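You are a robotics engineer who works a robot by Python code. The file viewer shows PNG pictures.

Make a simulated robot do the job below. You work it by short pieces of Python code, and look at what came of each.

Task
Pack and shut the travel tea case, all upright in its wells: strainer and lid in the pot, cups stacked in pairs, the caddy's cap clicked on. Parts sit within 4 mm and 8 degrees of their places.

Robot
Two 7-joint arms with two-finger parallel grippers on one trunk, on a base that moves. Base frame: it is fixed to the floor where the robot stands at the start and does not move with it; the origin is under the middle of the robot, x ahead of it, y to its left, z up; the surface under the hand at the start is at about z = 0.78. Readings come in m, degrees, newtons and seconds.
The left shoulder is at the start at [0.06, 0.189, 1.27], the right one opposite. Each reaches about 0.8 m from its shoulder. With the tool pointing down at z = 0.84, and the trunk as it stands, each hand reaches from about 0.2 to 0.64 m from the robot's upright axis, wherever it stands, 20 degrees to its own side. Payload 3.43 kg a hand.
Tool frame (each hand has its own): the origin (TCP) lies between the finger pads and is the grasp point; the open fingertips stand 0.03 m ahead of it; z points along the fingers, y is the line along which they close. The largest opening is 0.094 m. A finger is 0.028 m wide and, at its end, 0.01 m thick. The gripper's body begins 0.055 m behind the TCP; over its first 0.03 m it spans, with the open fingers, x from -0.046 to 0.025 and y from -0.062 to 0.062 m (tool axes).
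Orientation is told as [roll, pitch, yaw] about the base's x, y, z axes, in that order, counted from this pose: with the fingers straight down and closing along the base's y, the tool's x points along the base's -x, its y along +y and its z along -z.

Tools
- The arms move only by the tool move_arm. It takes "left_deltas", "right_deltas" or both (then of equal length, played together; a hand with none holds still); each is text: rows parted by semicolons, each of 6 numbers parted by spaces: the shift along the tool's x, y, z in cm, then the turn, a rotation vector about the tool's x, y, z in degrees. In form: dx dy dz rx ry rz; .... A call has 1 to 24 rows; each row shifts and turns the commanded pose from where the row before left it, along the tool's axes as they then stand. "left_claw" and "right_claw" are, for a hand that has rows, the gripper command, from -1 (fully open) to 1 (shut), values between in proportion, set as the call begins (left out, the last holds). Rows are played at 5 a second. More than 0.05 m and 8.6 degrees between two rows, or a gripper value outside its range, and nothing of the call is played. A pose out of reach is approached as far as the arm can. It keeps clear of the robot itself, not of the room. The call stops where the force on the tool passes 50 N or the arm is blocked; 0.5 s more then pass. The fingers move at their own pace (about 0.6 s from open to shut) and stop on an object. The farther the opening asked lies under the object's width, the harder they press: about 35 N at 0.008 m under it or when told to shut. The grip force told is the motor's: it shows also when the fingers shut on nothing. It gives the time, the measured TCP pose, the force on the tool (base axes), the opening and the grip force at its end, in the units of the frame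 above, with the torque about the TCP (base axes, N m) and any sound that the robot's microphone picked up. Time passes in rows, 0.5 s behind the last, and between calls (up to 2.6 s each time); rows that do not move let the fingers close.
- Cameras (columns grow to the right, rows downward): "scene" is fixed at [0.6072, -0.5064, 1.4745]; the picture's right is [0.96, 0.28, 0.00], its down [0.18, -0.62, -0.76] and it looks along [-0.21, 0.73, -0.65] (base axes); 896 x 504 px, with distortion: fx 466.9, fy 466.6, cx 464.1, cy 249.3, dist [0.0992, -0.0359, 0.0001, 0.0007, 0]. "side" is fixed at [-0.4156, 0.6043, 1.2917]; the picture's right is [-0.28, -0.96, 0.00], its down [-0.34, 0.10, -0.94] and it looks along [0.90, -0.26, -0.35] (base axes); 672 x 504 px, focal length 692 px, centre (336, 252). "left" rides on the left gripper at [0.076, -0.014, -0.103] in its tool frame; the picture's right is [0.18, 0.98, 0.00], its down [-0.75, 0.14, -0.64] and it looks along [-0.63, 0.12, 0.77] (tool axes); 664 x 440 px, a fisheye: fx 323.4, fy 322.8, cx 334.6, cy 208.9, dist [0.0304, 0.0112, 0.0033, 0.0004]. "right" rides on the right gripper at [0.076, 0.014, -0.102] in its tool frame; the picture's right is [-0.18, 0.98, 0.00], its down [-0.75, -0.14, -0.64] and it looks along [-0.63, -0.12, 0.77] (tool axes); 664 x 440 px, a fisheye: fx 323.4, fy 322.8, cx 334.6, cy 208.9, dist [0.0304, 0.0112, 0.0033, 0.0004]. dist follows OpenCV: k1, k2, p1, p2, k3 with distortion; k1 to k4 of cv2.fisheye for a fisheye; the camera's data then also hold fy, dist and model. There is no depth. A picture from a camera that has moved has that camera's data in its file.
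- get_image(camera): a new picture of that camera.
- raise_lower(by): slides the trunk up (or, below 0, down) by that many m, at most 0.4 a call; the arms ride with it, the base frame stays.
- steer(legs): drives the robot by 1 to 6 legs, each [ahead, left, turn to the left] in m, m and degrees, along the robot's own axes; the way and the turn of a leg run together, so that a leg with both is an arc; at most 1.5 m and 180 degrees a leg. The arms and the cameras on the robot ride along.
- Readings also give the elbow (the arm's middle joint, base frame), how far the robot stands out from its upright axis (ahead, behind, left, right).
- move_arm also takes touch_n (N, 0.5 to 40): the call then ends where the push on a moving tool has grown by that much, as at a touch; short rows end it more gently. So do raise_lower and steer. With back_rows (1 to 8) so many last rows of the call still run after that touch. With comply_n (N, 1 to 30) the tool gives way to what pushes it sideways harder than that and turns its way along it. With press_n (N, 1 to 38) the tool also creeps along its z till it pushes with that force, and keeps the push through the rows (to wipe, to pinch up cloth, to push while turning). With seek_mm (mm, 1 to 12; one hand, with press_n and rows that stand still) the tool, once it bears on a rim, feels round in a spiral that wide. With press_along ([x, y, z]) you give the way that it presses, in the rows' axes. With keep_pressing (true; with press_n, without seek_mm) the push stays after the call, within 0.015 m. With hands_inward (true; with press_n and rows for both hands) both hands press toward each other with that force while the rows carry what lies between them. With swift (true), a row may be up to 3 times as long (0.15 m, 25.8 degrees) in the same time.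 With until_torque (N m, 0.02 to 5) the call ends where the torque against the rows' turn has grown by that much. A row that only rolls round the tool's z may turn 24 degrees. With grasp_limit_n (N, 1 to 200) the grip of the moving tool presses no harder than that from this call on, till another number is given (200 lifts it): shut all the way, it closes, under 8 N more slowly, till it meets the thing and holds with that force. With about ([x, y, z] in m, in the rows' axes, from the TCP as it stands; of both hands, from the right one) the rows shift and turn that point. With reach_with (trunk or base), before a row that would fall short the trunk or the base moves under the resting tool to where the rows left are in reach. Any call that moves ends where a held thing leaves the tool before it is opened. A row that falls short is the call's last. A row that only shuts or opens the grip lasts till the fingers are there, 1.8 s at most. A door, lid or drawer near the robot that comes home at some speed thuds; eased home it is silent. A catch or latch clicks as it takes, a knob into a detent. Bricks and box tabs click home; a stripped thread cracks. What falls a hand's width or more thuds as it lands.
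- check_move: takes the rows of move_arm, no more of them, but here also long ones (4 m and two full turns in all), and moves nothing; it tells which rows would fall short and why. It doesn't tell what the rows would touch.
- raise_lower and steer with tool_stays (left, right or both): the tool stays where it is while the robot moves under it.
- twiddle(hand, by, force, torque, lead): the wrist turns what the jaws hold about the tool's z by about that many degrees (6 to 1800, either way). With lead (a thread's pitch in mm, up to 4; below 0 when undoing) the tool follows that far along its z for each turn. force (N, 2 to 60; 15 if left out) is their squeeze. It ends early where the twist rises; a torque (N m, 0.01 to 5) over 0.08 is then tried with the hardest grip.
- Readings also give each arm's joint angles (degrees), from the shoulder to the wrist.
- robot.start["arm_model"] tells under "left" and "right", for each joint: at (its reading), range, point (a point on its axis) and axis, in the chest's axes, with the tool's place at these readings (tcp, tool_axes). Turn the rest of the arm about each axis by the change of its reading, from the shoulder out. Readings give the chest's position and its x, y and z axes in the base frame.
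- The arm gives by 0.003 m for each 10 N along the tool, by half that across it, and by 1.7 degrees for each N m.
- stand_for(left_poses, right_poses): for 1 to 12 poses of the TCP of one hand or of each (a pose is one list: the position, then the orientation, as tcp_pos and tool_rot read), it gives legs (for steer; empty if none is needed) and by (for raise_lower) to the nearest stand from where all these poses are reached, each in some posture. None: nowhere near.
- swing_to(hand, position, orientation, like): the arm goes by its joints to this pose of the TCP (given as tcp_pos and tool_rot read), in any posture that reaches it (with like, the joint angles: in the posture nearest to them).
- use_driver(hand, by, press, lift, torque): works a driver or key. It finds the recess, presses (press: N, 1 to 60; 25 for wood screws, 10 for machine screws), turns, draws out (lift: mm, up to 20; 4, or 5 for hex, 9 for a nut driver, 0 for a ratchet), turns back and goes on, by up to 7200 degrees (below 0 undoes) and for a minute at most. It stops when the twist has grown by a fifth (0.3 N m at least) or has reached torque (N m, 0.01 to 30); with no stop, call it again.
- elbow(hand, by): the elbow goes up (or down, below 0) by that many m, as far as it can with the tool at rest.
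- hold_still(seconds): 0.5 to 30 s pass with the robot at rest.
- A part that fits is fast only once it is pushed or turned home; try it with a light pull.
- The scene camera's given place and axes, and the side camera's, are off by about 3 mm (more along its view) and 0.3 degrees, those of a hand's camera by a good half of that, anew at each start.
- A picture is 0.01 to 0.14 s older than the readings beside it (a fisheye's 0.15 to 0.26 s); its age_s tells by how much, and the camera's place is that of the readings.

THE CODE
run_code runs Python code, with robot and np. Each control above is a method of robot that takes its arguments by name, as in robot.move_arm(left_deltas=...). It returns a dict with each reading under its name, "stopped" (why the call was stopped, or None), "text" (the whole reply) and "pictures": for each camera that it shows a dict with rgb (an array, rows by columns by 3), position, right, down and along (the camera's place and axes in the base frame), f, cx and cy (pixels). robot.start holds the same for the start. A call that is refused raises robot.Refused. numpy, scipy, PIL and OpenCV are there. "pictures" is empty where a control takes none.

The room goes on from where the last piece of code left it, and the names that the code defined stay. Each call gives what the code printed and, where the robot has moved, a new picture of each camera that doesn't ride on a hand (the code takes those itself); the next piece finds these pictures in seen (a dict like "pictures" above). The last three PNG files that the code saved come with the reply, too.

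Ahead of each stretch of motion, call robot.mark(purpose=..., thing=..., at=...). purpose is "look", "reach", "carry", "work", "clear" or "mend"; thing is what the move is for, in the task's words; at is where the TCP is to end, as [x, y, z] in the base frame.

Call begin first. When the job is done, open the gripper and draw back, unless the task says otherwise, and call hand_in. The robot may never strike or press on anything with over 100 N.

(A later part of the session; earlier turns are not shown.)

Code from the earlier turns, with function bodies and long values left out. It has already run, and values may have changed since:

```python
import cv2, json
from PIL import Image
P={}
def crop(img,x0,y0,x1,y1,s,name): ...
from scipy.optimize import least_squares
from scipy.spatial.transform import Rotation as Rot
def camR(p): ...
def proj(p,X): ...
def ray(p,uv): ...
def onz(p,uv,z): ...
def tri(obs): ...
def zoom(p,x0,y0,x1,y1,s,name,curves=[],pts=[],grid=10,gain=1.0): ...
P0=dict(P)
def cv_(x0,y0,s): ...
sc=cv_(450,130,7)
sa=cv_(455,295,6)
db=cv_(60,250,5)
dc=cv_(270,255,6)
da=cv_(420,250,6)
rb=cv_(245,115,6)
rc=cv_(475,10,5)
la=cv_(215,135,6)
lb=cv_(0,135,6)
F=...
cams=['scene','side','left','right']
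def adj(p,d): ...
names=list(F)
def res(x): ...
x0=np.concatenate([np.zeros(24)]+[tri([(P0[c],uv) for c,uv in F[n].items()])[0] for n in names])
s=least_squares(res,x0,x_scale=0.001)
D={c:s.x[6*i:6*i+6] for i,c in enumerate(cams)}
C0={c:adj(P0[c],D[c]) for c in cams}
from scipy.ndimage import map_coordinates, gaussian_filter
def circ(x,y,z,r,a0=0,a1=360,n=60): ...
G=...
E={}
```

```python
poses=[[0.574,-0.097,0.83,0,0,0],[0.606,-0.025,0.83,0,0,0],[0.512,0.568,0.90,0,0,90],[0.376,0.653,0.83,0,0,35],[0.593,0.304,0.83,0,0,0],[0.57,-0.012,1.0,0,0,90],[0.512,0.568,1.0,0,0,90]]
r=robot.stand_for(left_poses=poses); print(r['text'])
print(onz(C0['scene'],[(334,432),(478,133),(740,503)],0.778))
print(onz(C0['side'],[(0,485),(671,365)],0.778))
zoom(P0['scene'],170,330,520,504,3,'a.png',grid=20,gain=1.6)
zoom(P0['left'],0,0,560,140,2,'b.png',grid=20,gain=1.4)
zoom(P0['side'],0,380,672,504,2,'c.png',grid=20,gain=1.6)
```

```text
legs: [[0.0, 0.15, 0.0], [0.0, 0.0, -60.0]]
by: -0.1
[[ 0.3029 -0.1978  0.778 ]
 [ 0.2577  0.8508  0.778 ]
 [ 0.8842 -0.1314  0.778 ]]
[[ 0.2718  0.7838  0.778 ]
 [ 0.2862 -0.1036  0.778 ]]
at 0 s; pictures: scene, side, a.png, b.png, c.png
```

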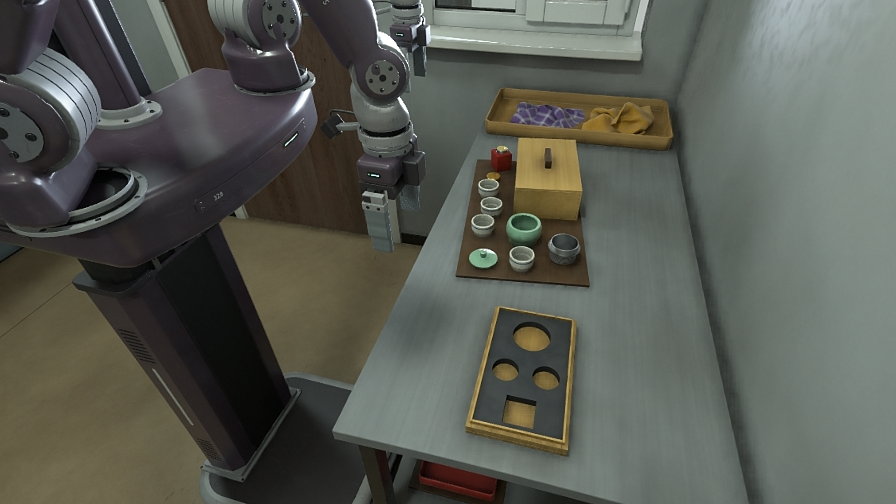

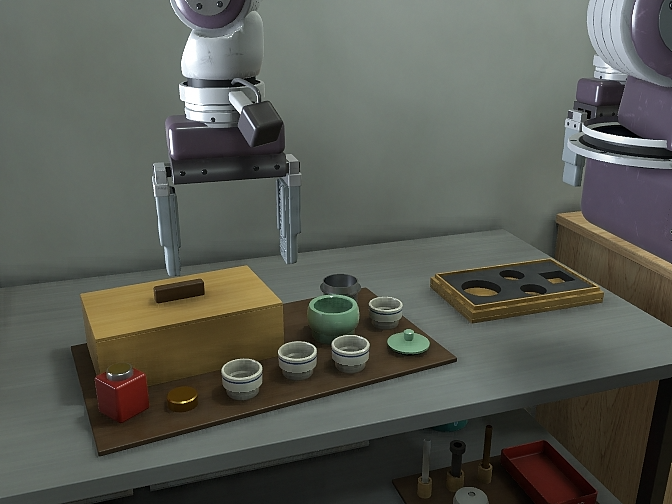

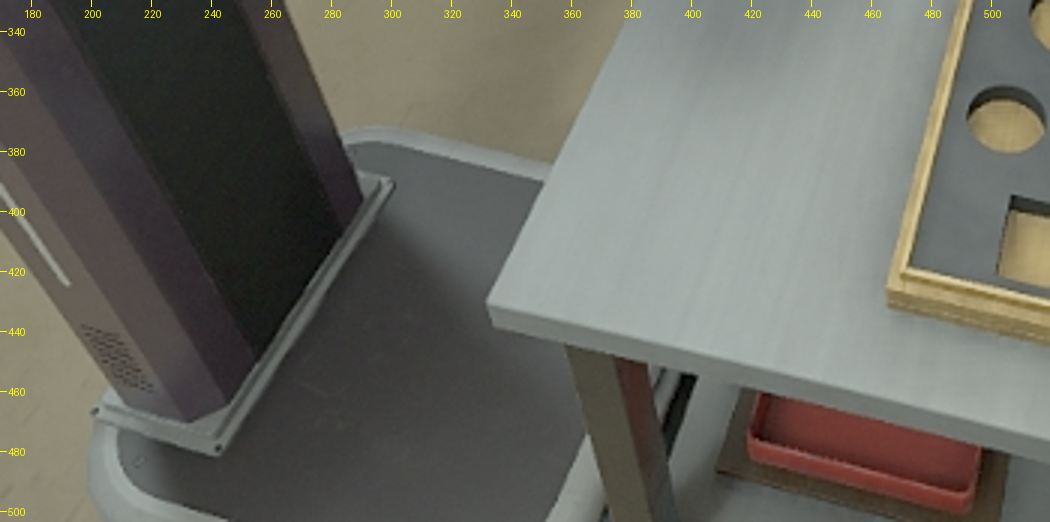

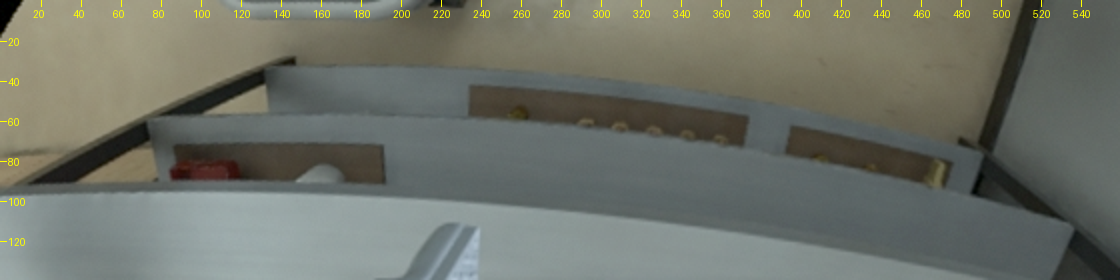

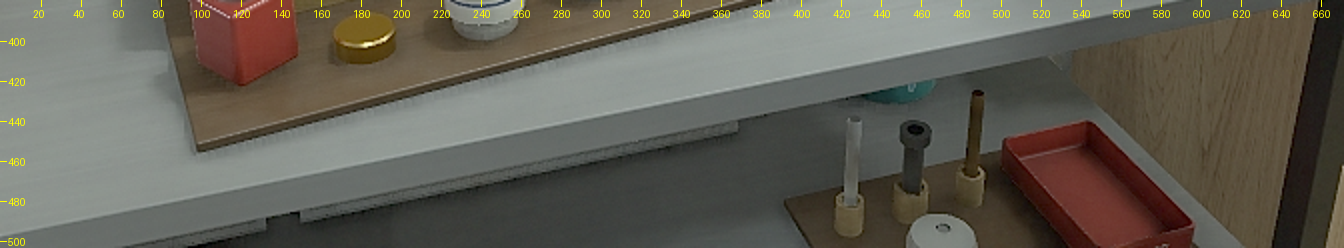

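```python
print('leg foot',onz(C0['left'],[(146,29),(148,33),(480,70)],0.0))
for z in [0.1,0.15,0.2,0.25,0.3]:
    print(z,'shelf',onz(C0['left'],[(133,34),(300,37),(488,77)],z)[:,:2].ravel(),'base L',onz(C0['left'],[(165,9),(200,7),(213,0),(230,2),(112,0)],z)[:,:2].ravel(),'\n   base S',onz(C0['scene'],[(295,372),(348,383),(198,485),(372,495),(393,455)],z)[:,:2].ravel())
AM=robot.start['arm_model']
def fk(h,q):
    m=AM[h]; R=np.eye(3); t=np.zeros(3); pts=[]
    for i in range(7):
        a=np.array(m['axis'][i]); a=a/np.linalg.norm(a); p=np.array(m['point'][i])
        pts.append(R@p+t)
        Ri=Rot.from_rotvec(a*np.radians(q[i]-m['at'][i])).as_matrix()
        t=R@(p-Ri@p)+t; R=R@Ri
    return R@np.array(m['tcp'])+t, R@np.array(m['tool_axes']).T, np.array(pts)
print(fk('left',[0,90,0,2,0,90,0]))
print(fk('left',[0,60,20,45,0,55,0]))
```

```text
leg foot [[ 0.3341 -0.165   0.    ]
 [ 0.3497 -0.1566  0.    ]
 [ 0.2819  1.1171  0.    ]]
0.1 shelf [ 0.333  -0.1624  0.2981  0.4381  0.2815  1.1067] base L [ 0.2425 -0.0319  0.2317  0.0957  0.206   0.1394  0.2089  0.1972  0.2091 -0.2453] 
   base S [-0.2276  0.2638 -0.0329  0.2712 -0.2813 -0.1291  0.1966 -0.0308  0.209   0.0862]
0.15 shelf [ 0.3221 -0.1312  0.2888  0.4417  0.273   1.0794] base L [ 0.2358 -0.0067  0.2254  0.115   0.201   0.1567  0.2037  0.2119  0.204  -0.2102] 
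   base S [-0.1972  0.2357 -0.0096  0.2429 -0.2489 -0.1429  0.2116 -0.0481  0.2235  0.0646]
0.2 shelf [ 0.3112 -0.0999  0.2795  0.4453  0.2645  1.0522] base L [ 0.2291  0.0185  0.2192  0.1344  0.1959  0.1741  0.1985  0.2266  0.1988 -0.1751] 
   base S [-0.1668  0.2076  0.0137  0.2145 -0.2166 -0.1566  0.2265 -0.0655  0.2379  0.0429]
0.25 shelf [ 0.3004 -0.0687  0.2703  0.4488  0.256   1.025 ] base L [ 0.2224  0.0438  0.213   0.1537  0.1909  0.1914  0.1934  0.2412  0.1936 -0.1401] 
   base S [-0.1364  0.1796  0.037   0.1862 -0.1842 -0.1704  0.2414 -0.0828  0.2524  0.0213]
0.3 shelf [ 0.2895 -0.0375  0.261   0.4524  0.2475  0.9977] base L [ 0.2156  0.069   0.2068  0.1731  0.1859  0.2087  0.1882  0.2559  0.1884 -0.105 ] 
   base S [-0.106   0.1515  0.0603  0.1578 -0.1519 -0.1842  0.2564 -0.1002  0.2669 -0.0003]
(array([ 0.641 ,  0.1871, -0.2131]), array([[-0.9994,  0.    , -0.0342],
       [-0.    ,  1.    ,  0.0016],
       [ 0.0342,  0.0016, -0.9994]]), array([[ 0.0591,  0.187 , -0.0993],
       [ 0.059 ,  0.1868,  0.0007],
       [ 0.2178,  0.1868,  0.0008],
       [ 0.3766,  0.1868, -0.0337],
       [ 0.4642,  0.1868, -0.0019],
       [ 0.6481,  0.1869, -0.0082],
       [ 0.6456,  0.1869, -0.0782]]))
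(array([ 0.6005,  0.1872, -0.2577]), array([[-1.    ,  0.    ,  0.0007],
       [ 0.    ,  1.    ,  0.0016],
       [-0.0007,  0.0016, -1.    ]]), array([[ 0.0591,  0.187 , -0.0993],
       [ 0.059 ,  0.1868,  0.0007],
       [ 0.1965,  0.1867,  0.0802],
       [ 0.3588,  0.1867,  0.0738],
       [ 0.4496,  0.1867,  0.0527],
       [ 0.6004,  0.1869, -0.0527],
       [ 0.6004,  0.187 , -0.1227]]))
at 0 s; pictures: none, as the robot has not moved
```

```python
LOG=[]
def show(r):
    global S
    S=r; LOG.append(r)
    print('t',r['time'],'stopped',r['stopped'],'pos',r['left_tcp_pos'],'rot',r['left_tool_rot'],'F',r['left_wrist_force'],'T',r['left_wrist_torque'],'gap',r['left_finger_gap'],'grip',r['left_gripper_force'])
    known=set(robot.start.keys())
    for l in r['text'].split('\n'):
        if l.split(':')[0] not in known: print('   |',l)
robot.mark(purpose='reach',thing='pot',at=[0.445,0.403,1.08])
r=robot.steer(legs=[[-0.023,0.067,-35]])
print(r['text']); S=r
P1={c:robot.get_image(camera=c)['pictures'][c] for c in cams}
Image.fromarray(P1['left']['rgb']).save('l.png')
Image.fromarray(P1['right']['rgb']).save('r.png')
```

```text
time: 2.1
left_tcp_pos: [0.4418, 0.4019, 1.0816]
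left_tool_rot: [-0.1, 0.0, -35.0]
left_wrist_force: [0.6, -0.7, 0.3]
left_wrist_torque: [0.01, -0.02, 0.02]
left_finger_gap: 0.0941
left_gripper_force: 0.0
left_joint angles: [71.5, 20.0, 25.9, 104.4, -0.2, 29.7, -71.4]
left_elbow: [0.3106, 0.3034, 1.5042]
right_tcp_pos: [0.2851, -0.1304, 1.0742]
right_tool_rot: [-0.1, 0.2, -35.0]
right_wrist_force: [-0.1, -0.3, -1.2]
right_wrist_torque: [0.02, -0.02, 0.01]
right_finger_gap: 0.0939
right_gripper_force: 0.1
right_joint angles: [-33.2, 23.3, 19.6, 111.2, 0.1, 25.9, 33.1]
right_elbow: [0.1356, -0.1247, 1.5069]
trunk travel left (down, up): [-0.842, 0.148]
robot x, y, heading: [-0.0027, 0.0708, -35.3]
stands out: [0.404, 0.26, 0.59, 0.278]
chest position: [-0.0008, 0.0699, 1.2694]
chest axes: [[0.819, -0.5737, -0.0005], [0.5737, 0.819, -0.0012], [0.0011, 0.0007, 1.0]]
at 2 s; pictures: scene, side, l.png, r.png
```

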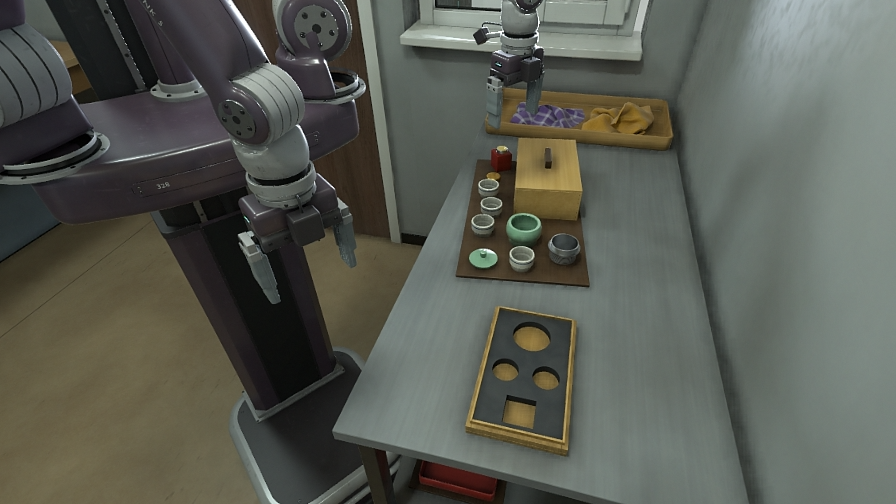

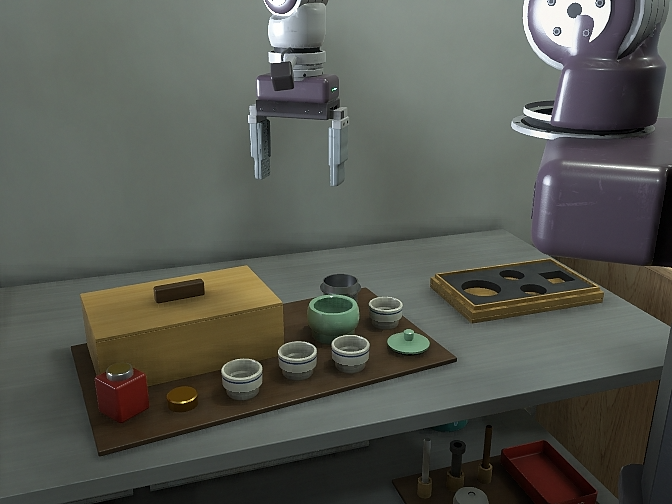

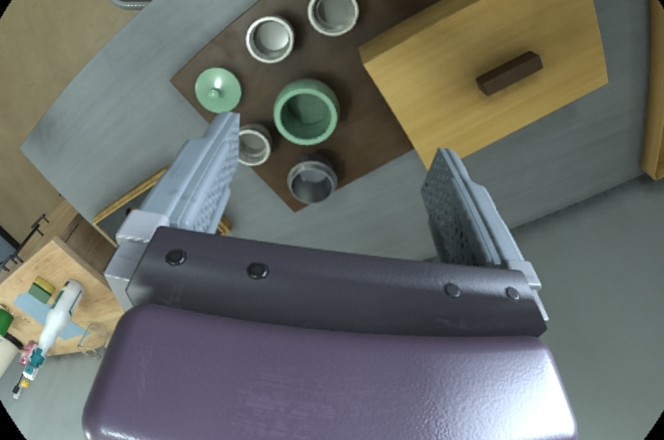

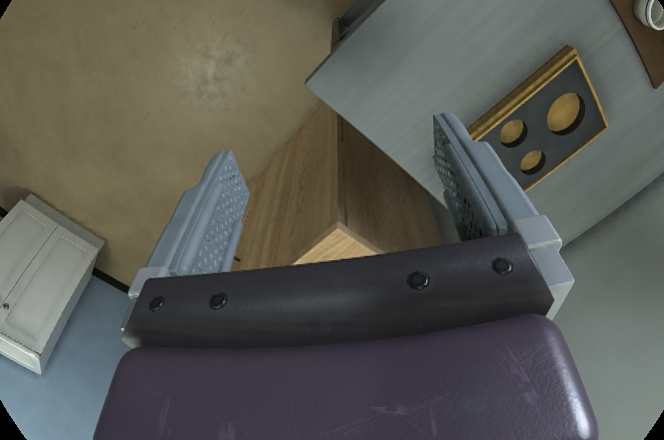

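```python
RD=np.diag([-1.,1,-1])
def Rof(rpy): return Rot.from_euler('xyz',rpy,degrees=True).as_matrix()@RD
for rr,PP in [(robot.start,P0),(S,P1)]:
    for h in ['left','right']:
        R=Rof(rr[h+'_tool_rot']); print(h,R.T@(PP[h]['position']-rr[h+'_tcp_pos']),(camR(PP[h])@R).ravel())
        t,Rf,_=fk(h,rr[h+'_joint angles']); A=np.array(rr['chest axes']).T
        print('   fk',A@t+rr['chest position']-np.array(rr[h+'_tcp_pos']))
r=robot.get_image(camera='left'); print(r['text']); print(r['pictures']['left']['position'],P1['left']['position'])
# mount correction in camera axes
def toc(p,d): R=camR(p); return np.concatenate([R@d[:3],R@d[3:]])
def adjc(p,dc_): R=camR(p); return adj(p,np.concatenate([R.T@dc_[:3],R.T@dc_[3:]]))
DC={c:toc(P0[c],D[c]) for c in cams}
q=adjc(P1['left'],DC['left'])
zoom(q,180,0,400,220,5,'a.png',[circ(*E[k][0],E[k][1]/2) for k in ['cupB','cupC','cupD','pot','str','lid','knob']])
```

```text
left [ 0.0772 -0.0138 -0.1013] [ 0.1859  0.9826  0.0003 -0.7555  0.1431 -0.6393 -0.6282  0.1187  0.7689]
   fk [-0.0013 -0.0021  0.0012]
right [ 0.0733  0.0143 -0.1017] [-0.1848  0.9828  0.     -0.755  -0.142  -0.6402 -0.6292 -0.1183  0.7682]
   fk [ 0.0003 -0.0022  0.0006]
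left [ 0.0756 -0.013  -0.101 ] [ 0.1833  0.9831  0.0015 -0.7543  0.1416 -0.6411 -0.6305  0.1164  0.7675]
   fk [-0.0005 -0.0005  0.0005]
right [ 0.0759  0.0139 -0.1026] [-0.1836  0.983  -0.0011 -0.7536 -0.1415 -0.642  -0.6312 -0.117   0.7667]
   fk [-0.0014 -0.0007  0.001 ]
taken
[0.3725 0.4348 1.1826] [0.3725 0.4348 1.1826]
at 2 s; pictures: a.png
```

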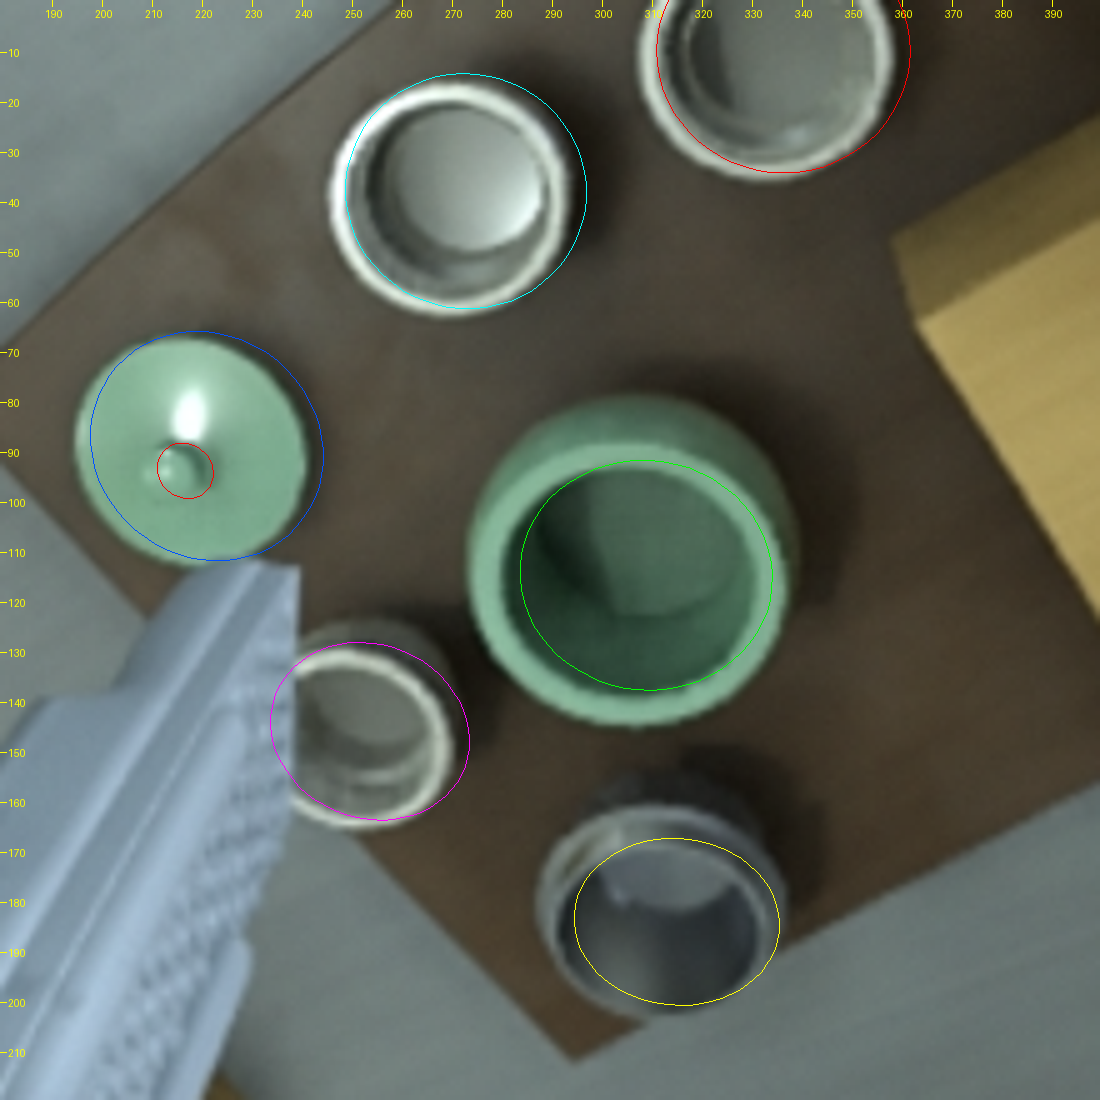

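```python
def toolcam(p,dc_=np.zeros(6)):
    q=dict(p); q['position']=np.array([0.076,-0.014,-0.1022]); q['right']=np.array([0.1843,0.9829,0.0]); q['down']=np.array([-0.7546,0.1418,-0.6406]); q['along']=np.array([-0.6297,0.1178,0.7678])
    return adjc(q,dc_)
tc=toolcam(P0['left'])
cur=[np.array([[-.014,s*.047,-0.03],[-.014,s*.047,0],[-.014,s*.047,0.03],[.014,s*.047,0.03],[.014,s*.047,0],[.014,s*.047,-0.03]]) for s in(-1,1)]
zoom(tc,140,100,260,245,7,'a.png',cur)
zoom(toolcam(P1['left']),405,135,525,280,7,'b.png',cur,gain=1.3)
zoom(toolcam(P1['side']),235,70,365,195,8,'c.png') 
```

```text
at 2 s; pictures: a.png, b.png, c.png
```

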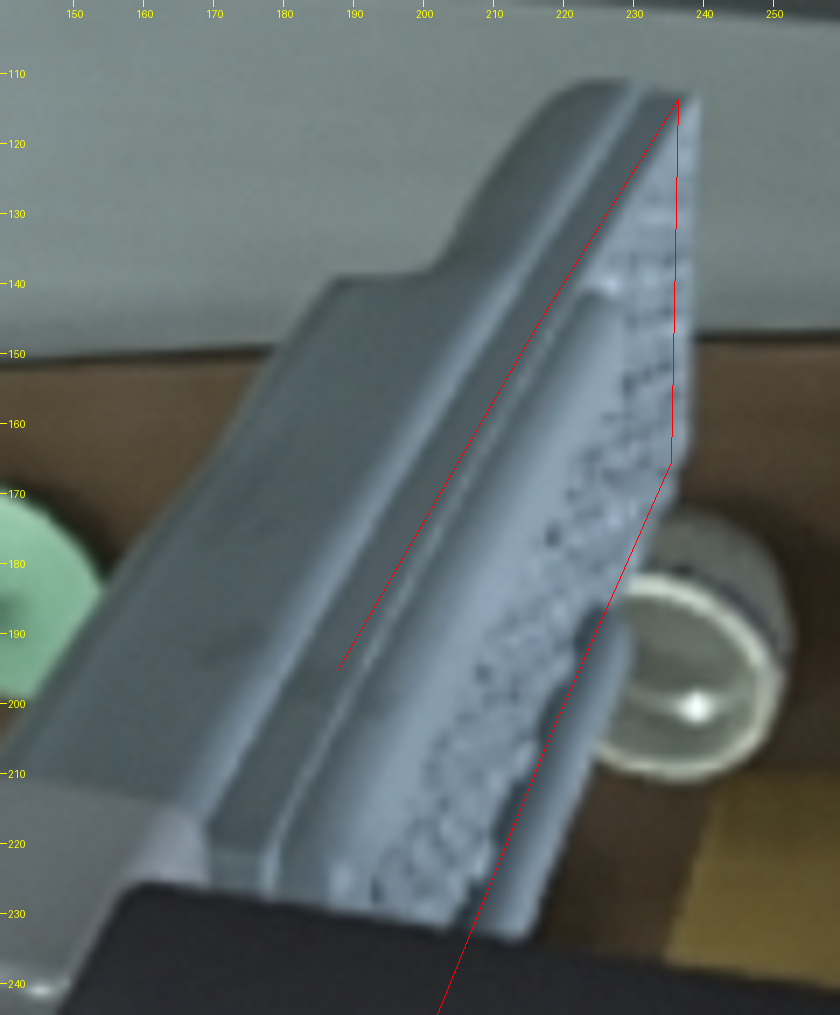

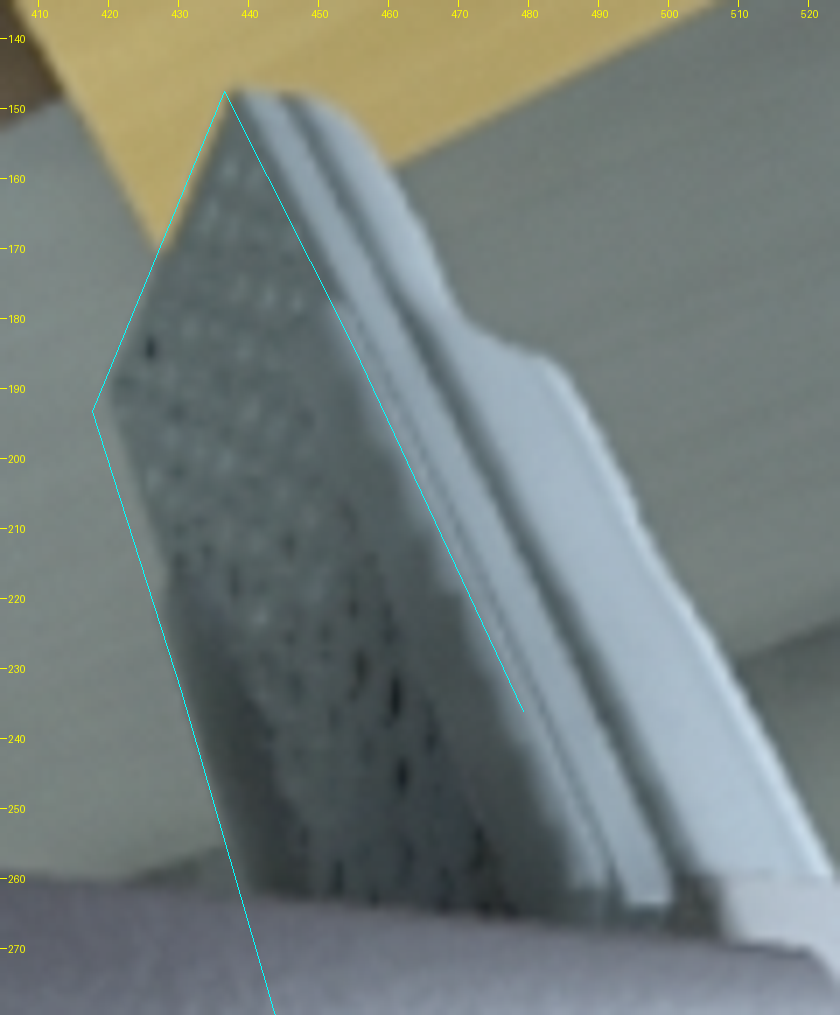

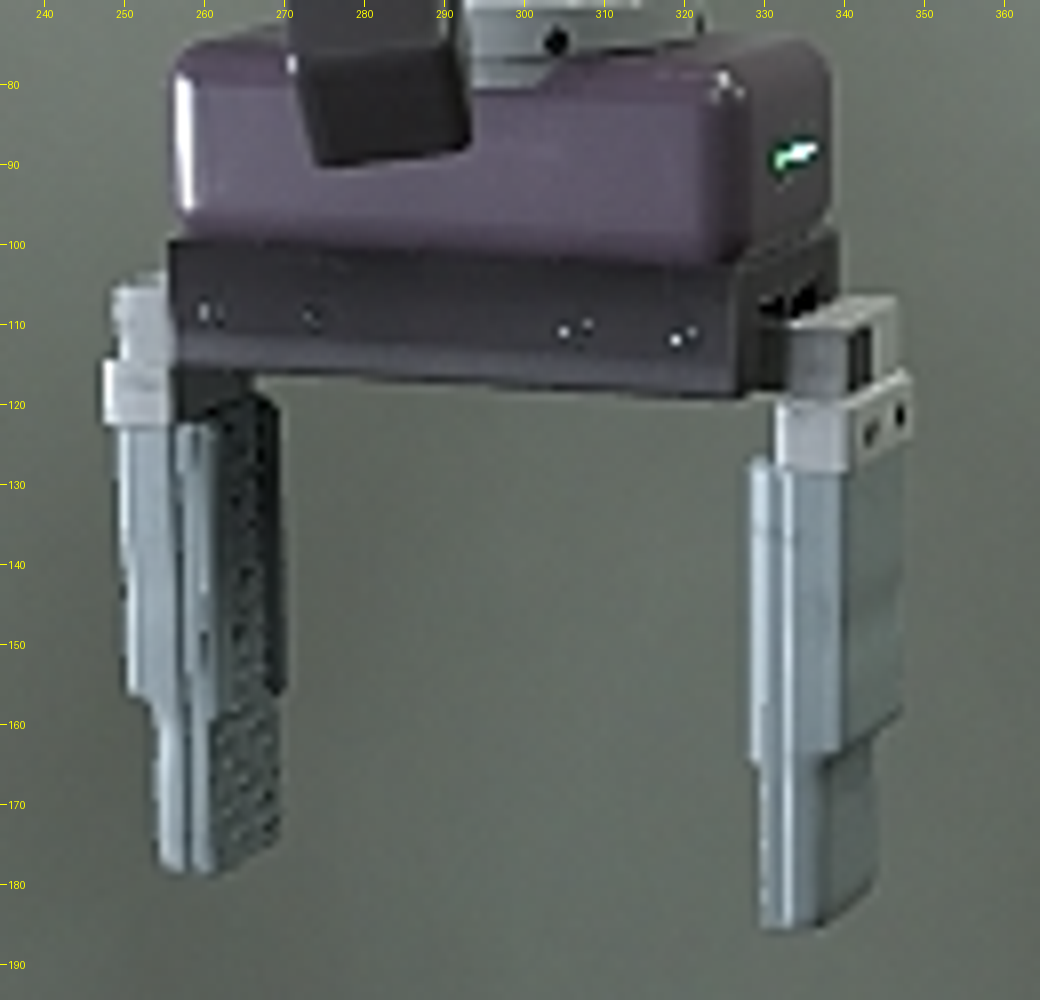

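```python
V={}; PR={}; OBS={}; VIEW={}
def par(n,v,sig):
    V[n]=np.array(v,float); PR[n]=(np.array(v,float),np.ones(len(v))*np.array(sig,float))
dg=np.pi/180
for c in cams:
    k=1 if c in('scene','side') else 0.6
    par('m_'+c,np.zeros(6),[.003*k,.003*k,.004*k]+[0.3*dg*k]*3)
def orth(R): U,_,Vt=np.linalg.svd(R); return U@Vt
MT={'left':(np.array([0.076,-0.014,-0.1026]),orth(np.array([[0.1843,0.9829,0],[-0.7546,0.1418,-0.6406],[-0.6297,0.1178,0.7678]]))),
    'right':(np.array([0.076,0.014,-0.1022]),orth(np.array([[-0.1843,0.9829,0],[-0.7546,-0.1418,-0.6406],[-0.6297,-0.1178,0.7678]])))}
def addview(n,c,p,r=None):
    v={'cam':c,'p':p}
    if c in MT:
        t,M=MT[c]; Rc=camR(p).T@M; pc=p['position']-Rc@t
        Rr=Rof(r[c+'_tool_rot']); pr=np.array(r[c+'_tcp_pos'])
        v['pos']=(pc+pr)/2; v['R']=orth(Rc+Rr); v['deps']=['m_'+c,'v_'+n]
        par('v_'+n,np.zeros(6),[.0009]*3+[0.1*dg]*3)
    else: v['deps']=['m_'+c]
    VIEW[n]=v
def tpose(n,W=None):
    W=W or V; v=VIEW[n]; d=W['v_'+n]; return v['pos']+d[:3],Rot.from_rotvec(d[3:]).as_matrix()@v['R']
def cam(n,W=None,tool=False):
    W=W or V; v=VIEW[n]; c=v['cam']; q=dict(v['p'])
    if c in MT:
        t,M=MT[c]
        pos,R=(np.zeros(3),np.eye(3)) if tool else tpose(n,W)
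        q['position']=pos+R@t; q['right'],q['down'],q['along']=M@R.T
    return adjc(q,W['m_'+c])
def ores(o,W):
    if 'raw' in o: return np.atleast_1d(o['raw'](W))
    d=proj(cam(o['view'],W,o.get('tool',False)),o['fn'](W))-o['uv']
    return (d.ravel() if o.get('n') is None else (d*o['n']).sum(1))/o['sig']
def odeps(o): return list(dict.fromkeys(o['deps']+(VIEW[o['view']]['deps'] if 'view' in o else [])))
def solve(free=None,it=4,keys=None):
    global COV
    free=list(V) if free is None else free; idx={}; N=0
    for n in free: idx[n]=N; N+=len(V[n])
    for _ in range(it):
        H=np.zeros((N,N)); g=np.zeros(N)
        for n in free:
            i=np.arange(len(V[n]))+idx[n]; H[i,i]+=1/PR[n][1]**2; g[i]+=(V[n]-PR[n][0])/PR[n][1]**2
        for k,o in OBS.items():
            if keys is not None and k not in keys: continue
            ds=[n for n in odeps(o) if n in idx]
            if not ds: continue
            r0=ores(o,V); J=[]; I=[]
            for n in ds:
                for j in range(len(V[n])):
                    W=dict(V); W[n]=V[n].copy(); W[n][j]+=1e-6; J.append((ores(o,W)-r0)/1e-6); I.append(idx[n]+j)
            J=np.array(J).T
            w=1/(1+(r0*o['sig']/o.get('rob',1.0))**2) if 'sig' in o else np.ones(len(r0))
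            H[np.ix_(I,I)]+=J.T@(J*w[:,None]); g[I]+=J.T@(w*r0)
        dx=-np.linalg.solve(H,g)
        for n in free: V[n]=V[n]+dx[idx[n]:idx[n]+len(V[n])]
    sd=np.sqrt(np.diag(np.linalg.inv(H))); COV={n:sd[idx[n]:idx[n]+len(V[n])] for n in free}
def edge(view,key,fn,deps,pol=0,rng=3,thr=4,tool=False,mask=None,ch=None,sig=0.5):
    # pol>0: brighter on the right-hand side of the curve seen from above (outside of a ccw circle)
    q=cam(view,None,tool); X=fn(V); uv=proj(q,X); t=np.gradient(uv,axis=0); L=np.linalg.norm(t,axis=1); t/=L[:,None]
    n=np.stack([-t[:,1],t[:,0]],1)
    img=np.asarray(q['rgb']).astype(float); s=np.arange(-rng-1,rng+1.01,0.25)
    pr=0
    for o in(-1,0,1):
        Pp=uv[:,None,:]+n[:,None,:]*s[None,:,None]+o*t[:,None,:]*0.8
        pr=pr+np.stack([map_coordinates(img[:,:,c],[Pp[...,1],Pp[...,0]],order=1,mode='nearest') for c in range(3)],-1)/3
    gr=gaussian_filter(pr,(0,2.4,0),order=(0,1,0),mode='nearest')*4
    sc_=np.linalg.norm(gr,axis=2)/1.732 if pol==0 else pol*(gr@np.array(ch if ch is not None else [.33,.34,.33]))
    ii=[]; U=[]
    for i in range(len(uv)):
        j=4+np.argmax(sc_[i,4:-4]); a,b,c=sc_[i,j-1:j+2]
        if b<thr or b<a or b<c: continue
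        u=uv[i]+n[i]*(s[j]+0.25*0.5*(a-c)/(a-2*b+c-1e-9))
        if not(2<u[0]<img.shape[1]-3 and 2<u[1]<img.shape[0]-3): continue
        m=VIEW[view].get('mask') if mask is None else mask
        if m is not None and m is not False and m[int(round(u[1])),int(round(u[0]))]: continue
        ii.append(i); U.append(u)
    if len(ii)<4: OBS.pop((view,key),None); return 0
    ii=np.array(ii)
    OBS[(view,key)]={'view':view,'fn':lambda W:fn(W)[ii],'full':fn,'deps':deps,'uv':np.array(U),'n':n[ii],'sig':sig*max(1,np.sqrt(len(ii)/12)),'tool':tool,'rob':0.7}
    return len(ii)
def draw(view,box,s,name,extra=[],gain=1.0,pts=True,textra=[]):
    q=cam(view); cs=[]; ps=[]
    def tw(X): p_,R_=tpose(view); return X@R_.T+p_
    for k,o in OBS.items():
        if o.get('view')==view:
            if 'full' in o: X=o['full'](V); cs.append(tw(X) if o['tool'] else X)
            ps+=list(o['uv'])
    zoom(q,*box,s,name,cs+extra+[tw(X) for X in textra],ps if pts else [],gain=gain,grid=10 if s>3 else 20)
def rep(view=None):
    print(' '.join('%s:%d/%.2f'%(k[1] if view else k,len(o['uv']),np.median(np.abs(ores(o,V)*o['sig']))) for k,o in OBS.items() if 'view' in o and (view is None or o['view']==view)))
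def hull(m,uv,d=2):
    h=cv2.convexHull(np.round(uv).astype(np.int32)); cv2.fillConvexPoly(m,h,1); cv2.polylines(m,[h],True,1,2*d+1)
def gmask(view,gap,held=[]):
    q=cam(view,None,True); m=np.zeros(q['rgb'].shape[:2],np.uint8)
    for s in(-1,1):
        hull(m,proj(q,[[x,s*(gap/2+y),z] for x in(-.014,.014) for y in(0,.010) for z in(0.03,0.015,0)]))
        hull(m,proj(q,[[x,s*(gap/2+y),z] for x in(-.015,.015) for y in(-.002,.014) for z in(0.005,-0.02,-0.04,-0.07)]))
    hull(m,np.vstack([proj(q,[[x,y,-0.055] for x in(0.019,-0.02) for y in np.linspace(-.064,.064,9)]),[[80,439],[580,439]]]))
    VIEW[view]['fmask']=m.copy()
    for h in held: hull(m,proj(q,h))
    VIEW[view]['mask']=m
addview('sc0','scene',P0['scene']); addview('sd0','side',P0['side'])
addview('l0','left',P0['left'],robot.start); addview('r0','right',P0['right'],robot.start)
addview('l1','left',P1['left'],S); addview('r1','right',P1['right'],S)
for v in['l0','r0','l1','r1']: gmask(v,0.094)
vn={'scene':'sc0','side':'sd0','left':'l0','right':'r0'}
def pobs(view,n,uv,sig=0.6): OBS[(view,n)]={'view':view,'fn':lambda W:W[n][None,:3],'deps':[n],'uv':np.array([uv]),'sig':sig,'rob':3}
for j,n in enumerate(names):
    par(n,s.x[24+3*j:27+3*j],0.05)
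    for c,uv in F[n].items(): pobs(vn[c],n,uv)
l1=cv_(180,0,5)
pobs('l1','mat+-',l1(574,1064)); pobs('l1','cov--',l1(915,326))
for k in ['cupA','cupB','cupC','cupD','pot','str','lid','knob','cap','neck','handle']:
    par(k,list(E[k][0])+[E[k][1]/2],0.02)
    for c,uv in G[k][0].items(): pobs(vn[c],k,uv)
pobs('l1','cupC',l1(450,198)); pobs('l1','pot',l1(628,580)); pobs('l1','lid',l1(191,452))
par('tip',[0.0135,0.03],[0.001,0.0005])
OBS[('l0','tips')]={'view':'l0','tool':True,'deps':['tip'],'fn':lambda W:np.array([[sx*W['tip'][0],sy*0.047,W['tip'][1]] for sy in(-1,1) for sx in(1,-1)]),'uv':np.array([(239.2,112.6),(238.1,163.4),(437.8,146.9),(419.9,190.5)]),'sig':0.5,'rob':3}
solve(it=6)
for n in V:
    if n[:2] in('m_','v_'): print(n,V[n][:3]*1000,V[n][3:]/dg)
    else: print(n,V[n],COV[n]*1000)
```

```text
m_scene [-2.1709  1.9159  1.5178] [-0.01   -0.2925  0.3097]
m_side [1.8383 4.5041 3.7772] [-0.3305  0.0115 -0.185 ]
m_left [-0.8019  0.7857 -0.5728] [-0.0165 -0.1058  0.0008]
m_right [-0.4533  0.4077  0.6115] [-0.0088 -0.1226  0.113 ]
v_l0 [-0.2771 -0.5018  0.5671] [-0.0728 -0.0268 -0.0454]
v_r0 [ 0.11   -0.1361 -0.0005] [-0.0041  0.0009 -0.0491]
v_l1 [0.4309 0.9977 0.0136] [ 0.0563 -0.0057  0.0437]
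v_r1 [0. 0. 0.] [0. 0. 0.]
mat-- [0.381  0.1871 0.783 ] [1.1936 1.176  1.676 ]
mat+- [0.6551 0.2331 0.7838] [1.7651 1.3413 1.993 ]
mat-+ [0.2966 0.6785 0.7833] [1.5631 1.3066 2.2535]
cov-- [0.4565 0.4253 0.8691] [1.1521 0.932  1.7147]
cov+- [0.6074 0.4523 0.8697] [1.6828 1.2792 1.8849]
cov++ [0.5654 0.7011 0.8688] [2.2366 1.5654 2.2078]
cov-+ [0.4126 0.6752 0.8694] [1.8958 1.3157 2.0544]
covb+- [0.6079 0.4519 0.7857] [2.03   3.0023 2.9998]
cadb-- [0.3691 0.6186 0.7865] [1.7206 1.1948 2.2288]
cadb-+ [0.3433 0.6535 0.7872] [2.238  1.2892 2.6044]
cadt-- [0.3681 0.619  0.8364] [1.7132 1.1577 2.0862]
cadt-+ [0.344  0.6539 0.8355] [1.6703 1.2358 2.115 ]
cadt++ [0.3792 0.679  0.8344] [2.5014 1.3907 2.5485]
cadt+- [0.4038 0.6441 0.8356] [1.8845 1.5287 2.3922]
lip-+ [0.4913 0.1051 0.8042] [1.3513 1.2847 1.7494]
lip++ [0.6332 0.1107 0.8044] [1.624  1.3677 1.8933]
lip+- [ 0.6443 -0.132   0.8047] [1.7168 1.7389 2.0376]
lip-- [ 0.5023 -0.1381  0.8049] [1.4913 1.6921 1.9195]
bot-- [ 0.4966 -0.1438  0.7775] [1.526  1.7218 2.0302]
bot-+ [0.485  0.1102 0.778 ] [1.631  1.35   2.0681]
sq++ [ 0.5939 -0.074   0.7997] [1.6052 1.6125 1.9547]
sq+- [ 0.5962 -0.1208  0.7989] [1.6455 1.706  2.0255]
sq-- [ 0.5486 -0.1226  0.7992] [1.554  1.6811 1.9548]
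sq-+ [ 0.5469 -0.0751  0.799 ] [1.5472 1.5981 1.9571]
cupA [0.3738 0.4985 0.8197 0.027 ] [ 1.5956  1.0071  1.9775 20.    ]
cupB [0.4007 0.4183 0.8197 0.0269] [ 1.3105  1.1235  1.7704 20.    ]
cupC [0.3986 0.3429 0.8197 0.027 ] [ 1.1074  0.9745  1.6675 20.    ]
cupD [0.5085 0.2507 0.8195 0.0269] [ 1.4048  1.2001  1.7959 20.    ]
pot [0.4949 0.3403 0.8356 0.0296] [ 1.2591  1.0015  1.7309 20.    ]
str [0.5904 0.3006 0.8314 0.0279] [ 1.578   1.242   1.8641 20.    ]
lid [0.4254 0.2445 0.7946 0.0319] [ 1.1866  1.0977  1.6949 20.    ]
knob [0.4253 0.2446 0.8115 0.0075] [ 1.272   1.1712  1.7467 20.    ]
cap [0.3677 0.5769 0.7983 0.0198] [ 1.6732  1.1035  2.1403 20.    ]
neck [0.3736 0.6489 0.8444 0.0156] [ 1.7476  1.2307  2.087  20.    ]
handle [0.5097 0.564  0.891  0.0007] [ 1.9683  1.2826  1.9304 20.    ]
tip [0.0136 0.0299] [0.144  0.4766]
at 2 s; pictures: none, as the robot has not moved
```

```python
def RY(y): return Rof([0,0,y])
def rpy(R): return Rot.from_matrix(R@RD).as_euler('xyz',degrees=True)
def plan(p0,R0,wps,R1=None,step=0.046,rad=0.04,pre=0,post=0,rspan=(0,1),ease=(True,True)):
    R1=R0 if R1 is None else R1; W=[np.array(p0,float)]+[np.array(w,float) for w in wps]; pts=[W[0]]
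    for i in range(1,len(W)-1):
        a,b,c=W[i-1],W[i],W[i+1]; la_,lc=np.linalg.norm(b-a),np.linalg.norm(c-b)
        rr=rad[i-1] if np.ndim(rad) else rad
        A=b+(a-b)/la_*min(rr,la_*(0.9 if i==1 else 0.5)); Cc=b+(c-b)/lc*min(rr,lc*(0.9 if i==len(W)-2 else 0.5))
        pts+=[(1-t)**2*A+2*t*(1-t)*b+t*t*Cc for t in np.linspace(0,1,20)]
    pts=np.array(pts+[W[-1]]); sl=np.concatenate([[0],np.cumsum(np.linalg.norm(np.diff(pts,axis=0),axis=1)+1e-9)])
    rv=Rot.from_matrix(R1@R0.T).as_rotvec()
    for n in range(1,60):
        w=np.ones(n)
        if ease[0]: w=np.minimum(w,(np.arange(n)+0.8)/2.2)
        if ease[1]: w=np.minimum(w,(np.arange(n)[::-1]+0.6)/2.2)
        u=np.concatenate([[0],np.cumsum(w)/w.sum()])
        Pp=np.stack([np.interp(u*sl[-1],sl,pts[:,k]) for k in range(3)],1)
        ur=np.clip((u-rspan[0])/(rspan[1]-rspan[0]),0,1)
        if np.linalg.norm(np.diff(Pp,axis=0),axis=1).max()<=step and np.diff(ur).max()*np.linalg.norm(rv)<=8.4*dg: break
    Rs=[Rot.from_rotvec(rv*x).as_matrix()@R0 for x in ur]
    rows=[np.zeros(6)]*pre+[np.concatenate([Rs[i].T@(Pp[i+1]-Pp[i])*100,Rot.from_matrix(Rs[i].T@Rs[i+1]).as_rotvec()/dg]) for i in range(n)]+[np.zeros(6)]*post
    return rows,Pp
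def txt(rows): return '; '.join(' '.join('%.4f'%x for x in r) for r in rows)
def claw(g): return float(np.clip(1-g/0.047,-1,1))
def go(wps,R1=None,gap=None,step=0.046,rad=0.04,pre=0,post=0,rspan=(0,1),ease=(True,True),**kw):
    global CP,CR
    rows,Pp=plan(CP,CR,wps,R1,step,rad,pre,post,rspan,ease)
    assert len(rows)<=24,len(rows)
    if gap is not None: kw['left_claw']=claw(gap)
    r=robot.move_arm(left_deltas=txt(rows),**kw); print('rows',len(rows),'aim',Pp[-1]); show(r)
    CP=Pp[-1].copy(); CR=CR if R1 is None else R1
    return r
def chk(wps,R1=None,**k):
    rows,Pp=plan(CP,CR,wps,R1,**k); print(len(rows),robot.check_move(left_deltas=txt(rows))['text']); return Pp
def snap(n,held=[]):
    p=robot.get_image(camera='left')['pictures']['left']; addview(n,'left',p,S); gmask(n,S['left_finger_gap'],held); VIEW[n]['cmd']=(CP.copy(),CR.copy()); return p
CP,CR=tpose('l1')
tgt=[0.495,0.3405,0.892]
chk([[0.495,0.3405,0.96],tgt],RY(-35),rad=0.06)
robot.mark(purpose='reach',thing='pot',at=[0.495,0.3405,0.832])
r=go([[0.495,0.3405,0.96],tgt],RY(-35),rad=0.06)
print(r['pictures'].keys()); print(r['text'])
p=snap('l2'); zoom(cam('l2'),0,0,664,300,2,'a.png',[circ(*V[k]) for k in ['cupC','cupD','pot','str','lid']],grid=20)
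```

```text
7 every row is in reach
rows 7 aim [0.495  0.3405 0.892 ]
t 4.5 stopped None pos [0.4951, 0.3395, 0.8932] rot [-0.1, 0.0, -35.0] F [-0.2, 0.2, 0.3] T [-0.01, 0.01, 0.02] gap 0.0941 grip 0.1
   | left joints allow a turn about the tool's z of: [110.0, -230.0]
dict_keys([])
time: 4.5
left_tcp_pos: [0.4951, 0.3395, 0.8932]
left_tool_rot: [-0.1, 0.0, -35.0]
left_wrist_force: [-0.2, 0.2, 0.3]
left_wrist_torque: [-0.01, 0.01, 0.02]
left_finger_gap: 0.0941
left_gripper_force: 0.1
left_joint angles: [58.8, 49.6, 33.5, 85.7, -0.1, 11.2, -58.7]
left_elbow: [0.4122, 0.3045, 1.3571]
right_tcp_pos: [0.2867, -0.13, 1.0743]
right_tool_rot: [-0.1, 0.0, -34.8]
right_wrist_force: [0.8, 0.3, 0.2]
right_wrist_torque: [-0.02, 0.02, -0.04]
right_finger_gap: 0.0939
right_gripper_force: 0.2
right_joint angles: [-33.2, 23.4, 19.5, 111.2, 0.0, 26.0, 33.2]
right_elbow: [0.1356, -0.1247, 1.5069]
left joints allow a turn about the tool's z of: [110.0, -230.0]
trunk travel left (down, up): [-0.842, 0.148]
robot x, y, heading: [-0.0027, 0.0707, -35.3]
stands out: [0.405, 0.26, 0.568, 0.278]
chest position: [-0.0, 0.0705, 1.2689]
chest axes: [[0.8196, -0.5729, -0.0011], [0.5729, 0.8196, -0.0017], [0.0019, 0.0008, 1.0]]
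at 5 s; pictures: scene, side, a.png
```

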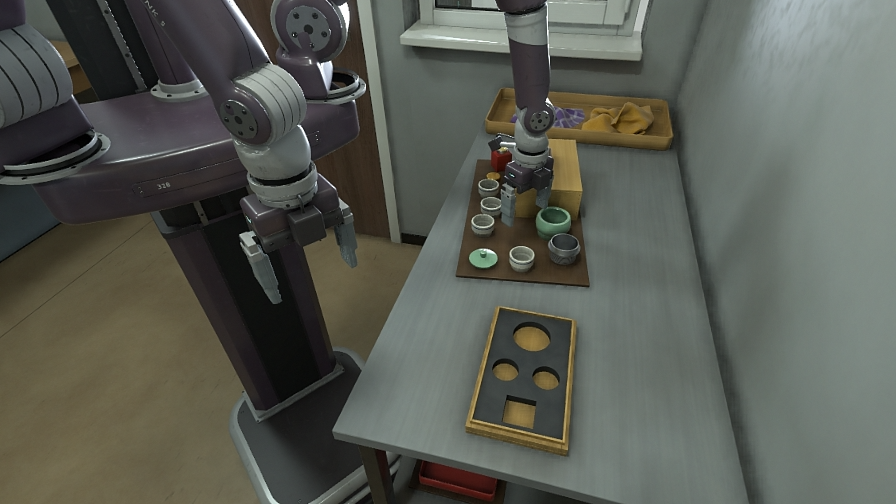

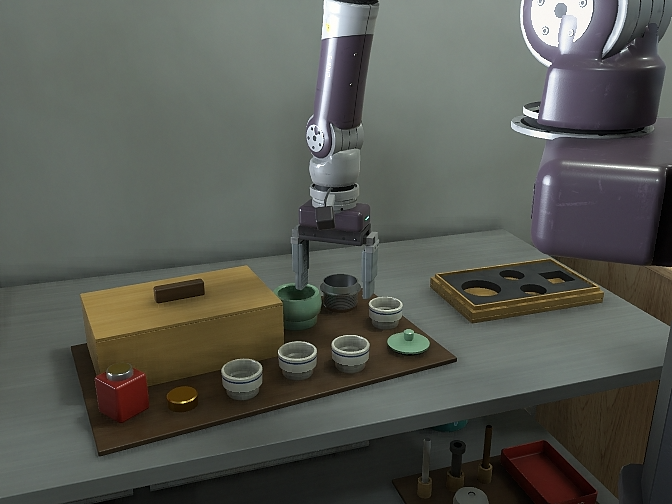

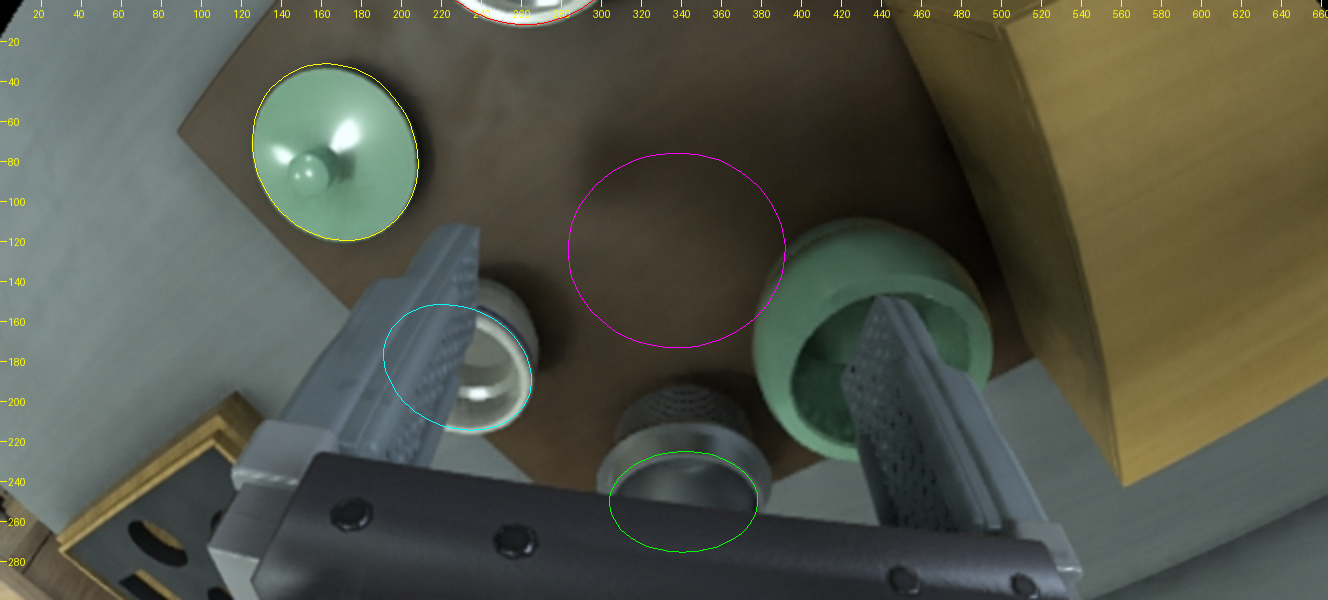

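```python
addview('sc2','scene',seen['scene']); addview('sd2','side',seen['side'])
ex=[circ(*V[k]) for k in ['cupA','cupB','cupC','cupD','pot','str','lid','cap','neck']]
zoom(cam('sc2'),450,130,600,295,7,'a.png',ex)
zoom(cam('sd2'),260,255,440,375,7,'b.png',ex)
ims=[]
for c in['scene','side']:
    a=P0[c]['rgb'].astype(float); b=seen[c]['rgb'].astype(float); b*=np.median(a/(b+1e-3))
    ims.append((np.abs(a-b)*4).clip(0,255).astype(np.uint8))
Image.fromarray(np.hstack([ims[0][:,400:720],ims[1]])).save('c.png')
```

```text
at 5 s; pictures: a.png, b.png, c.png
```

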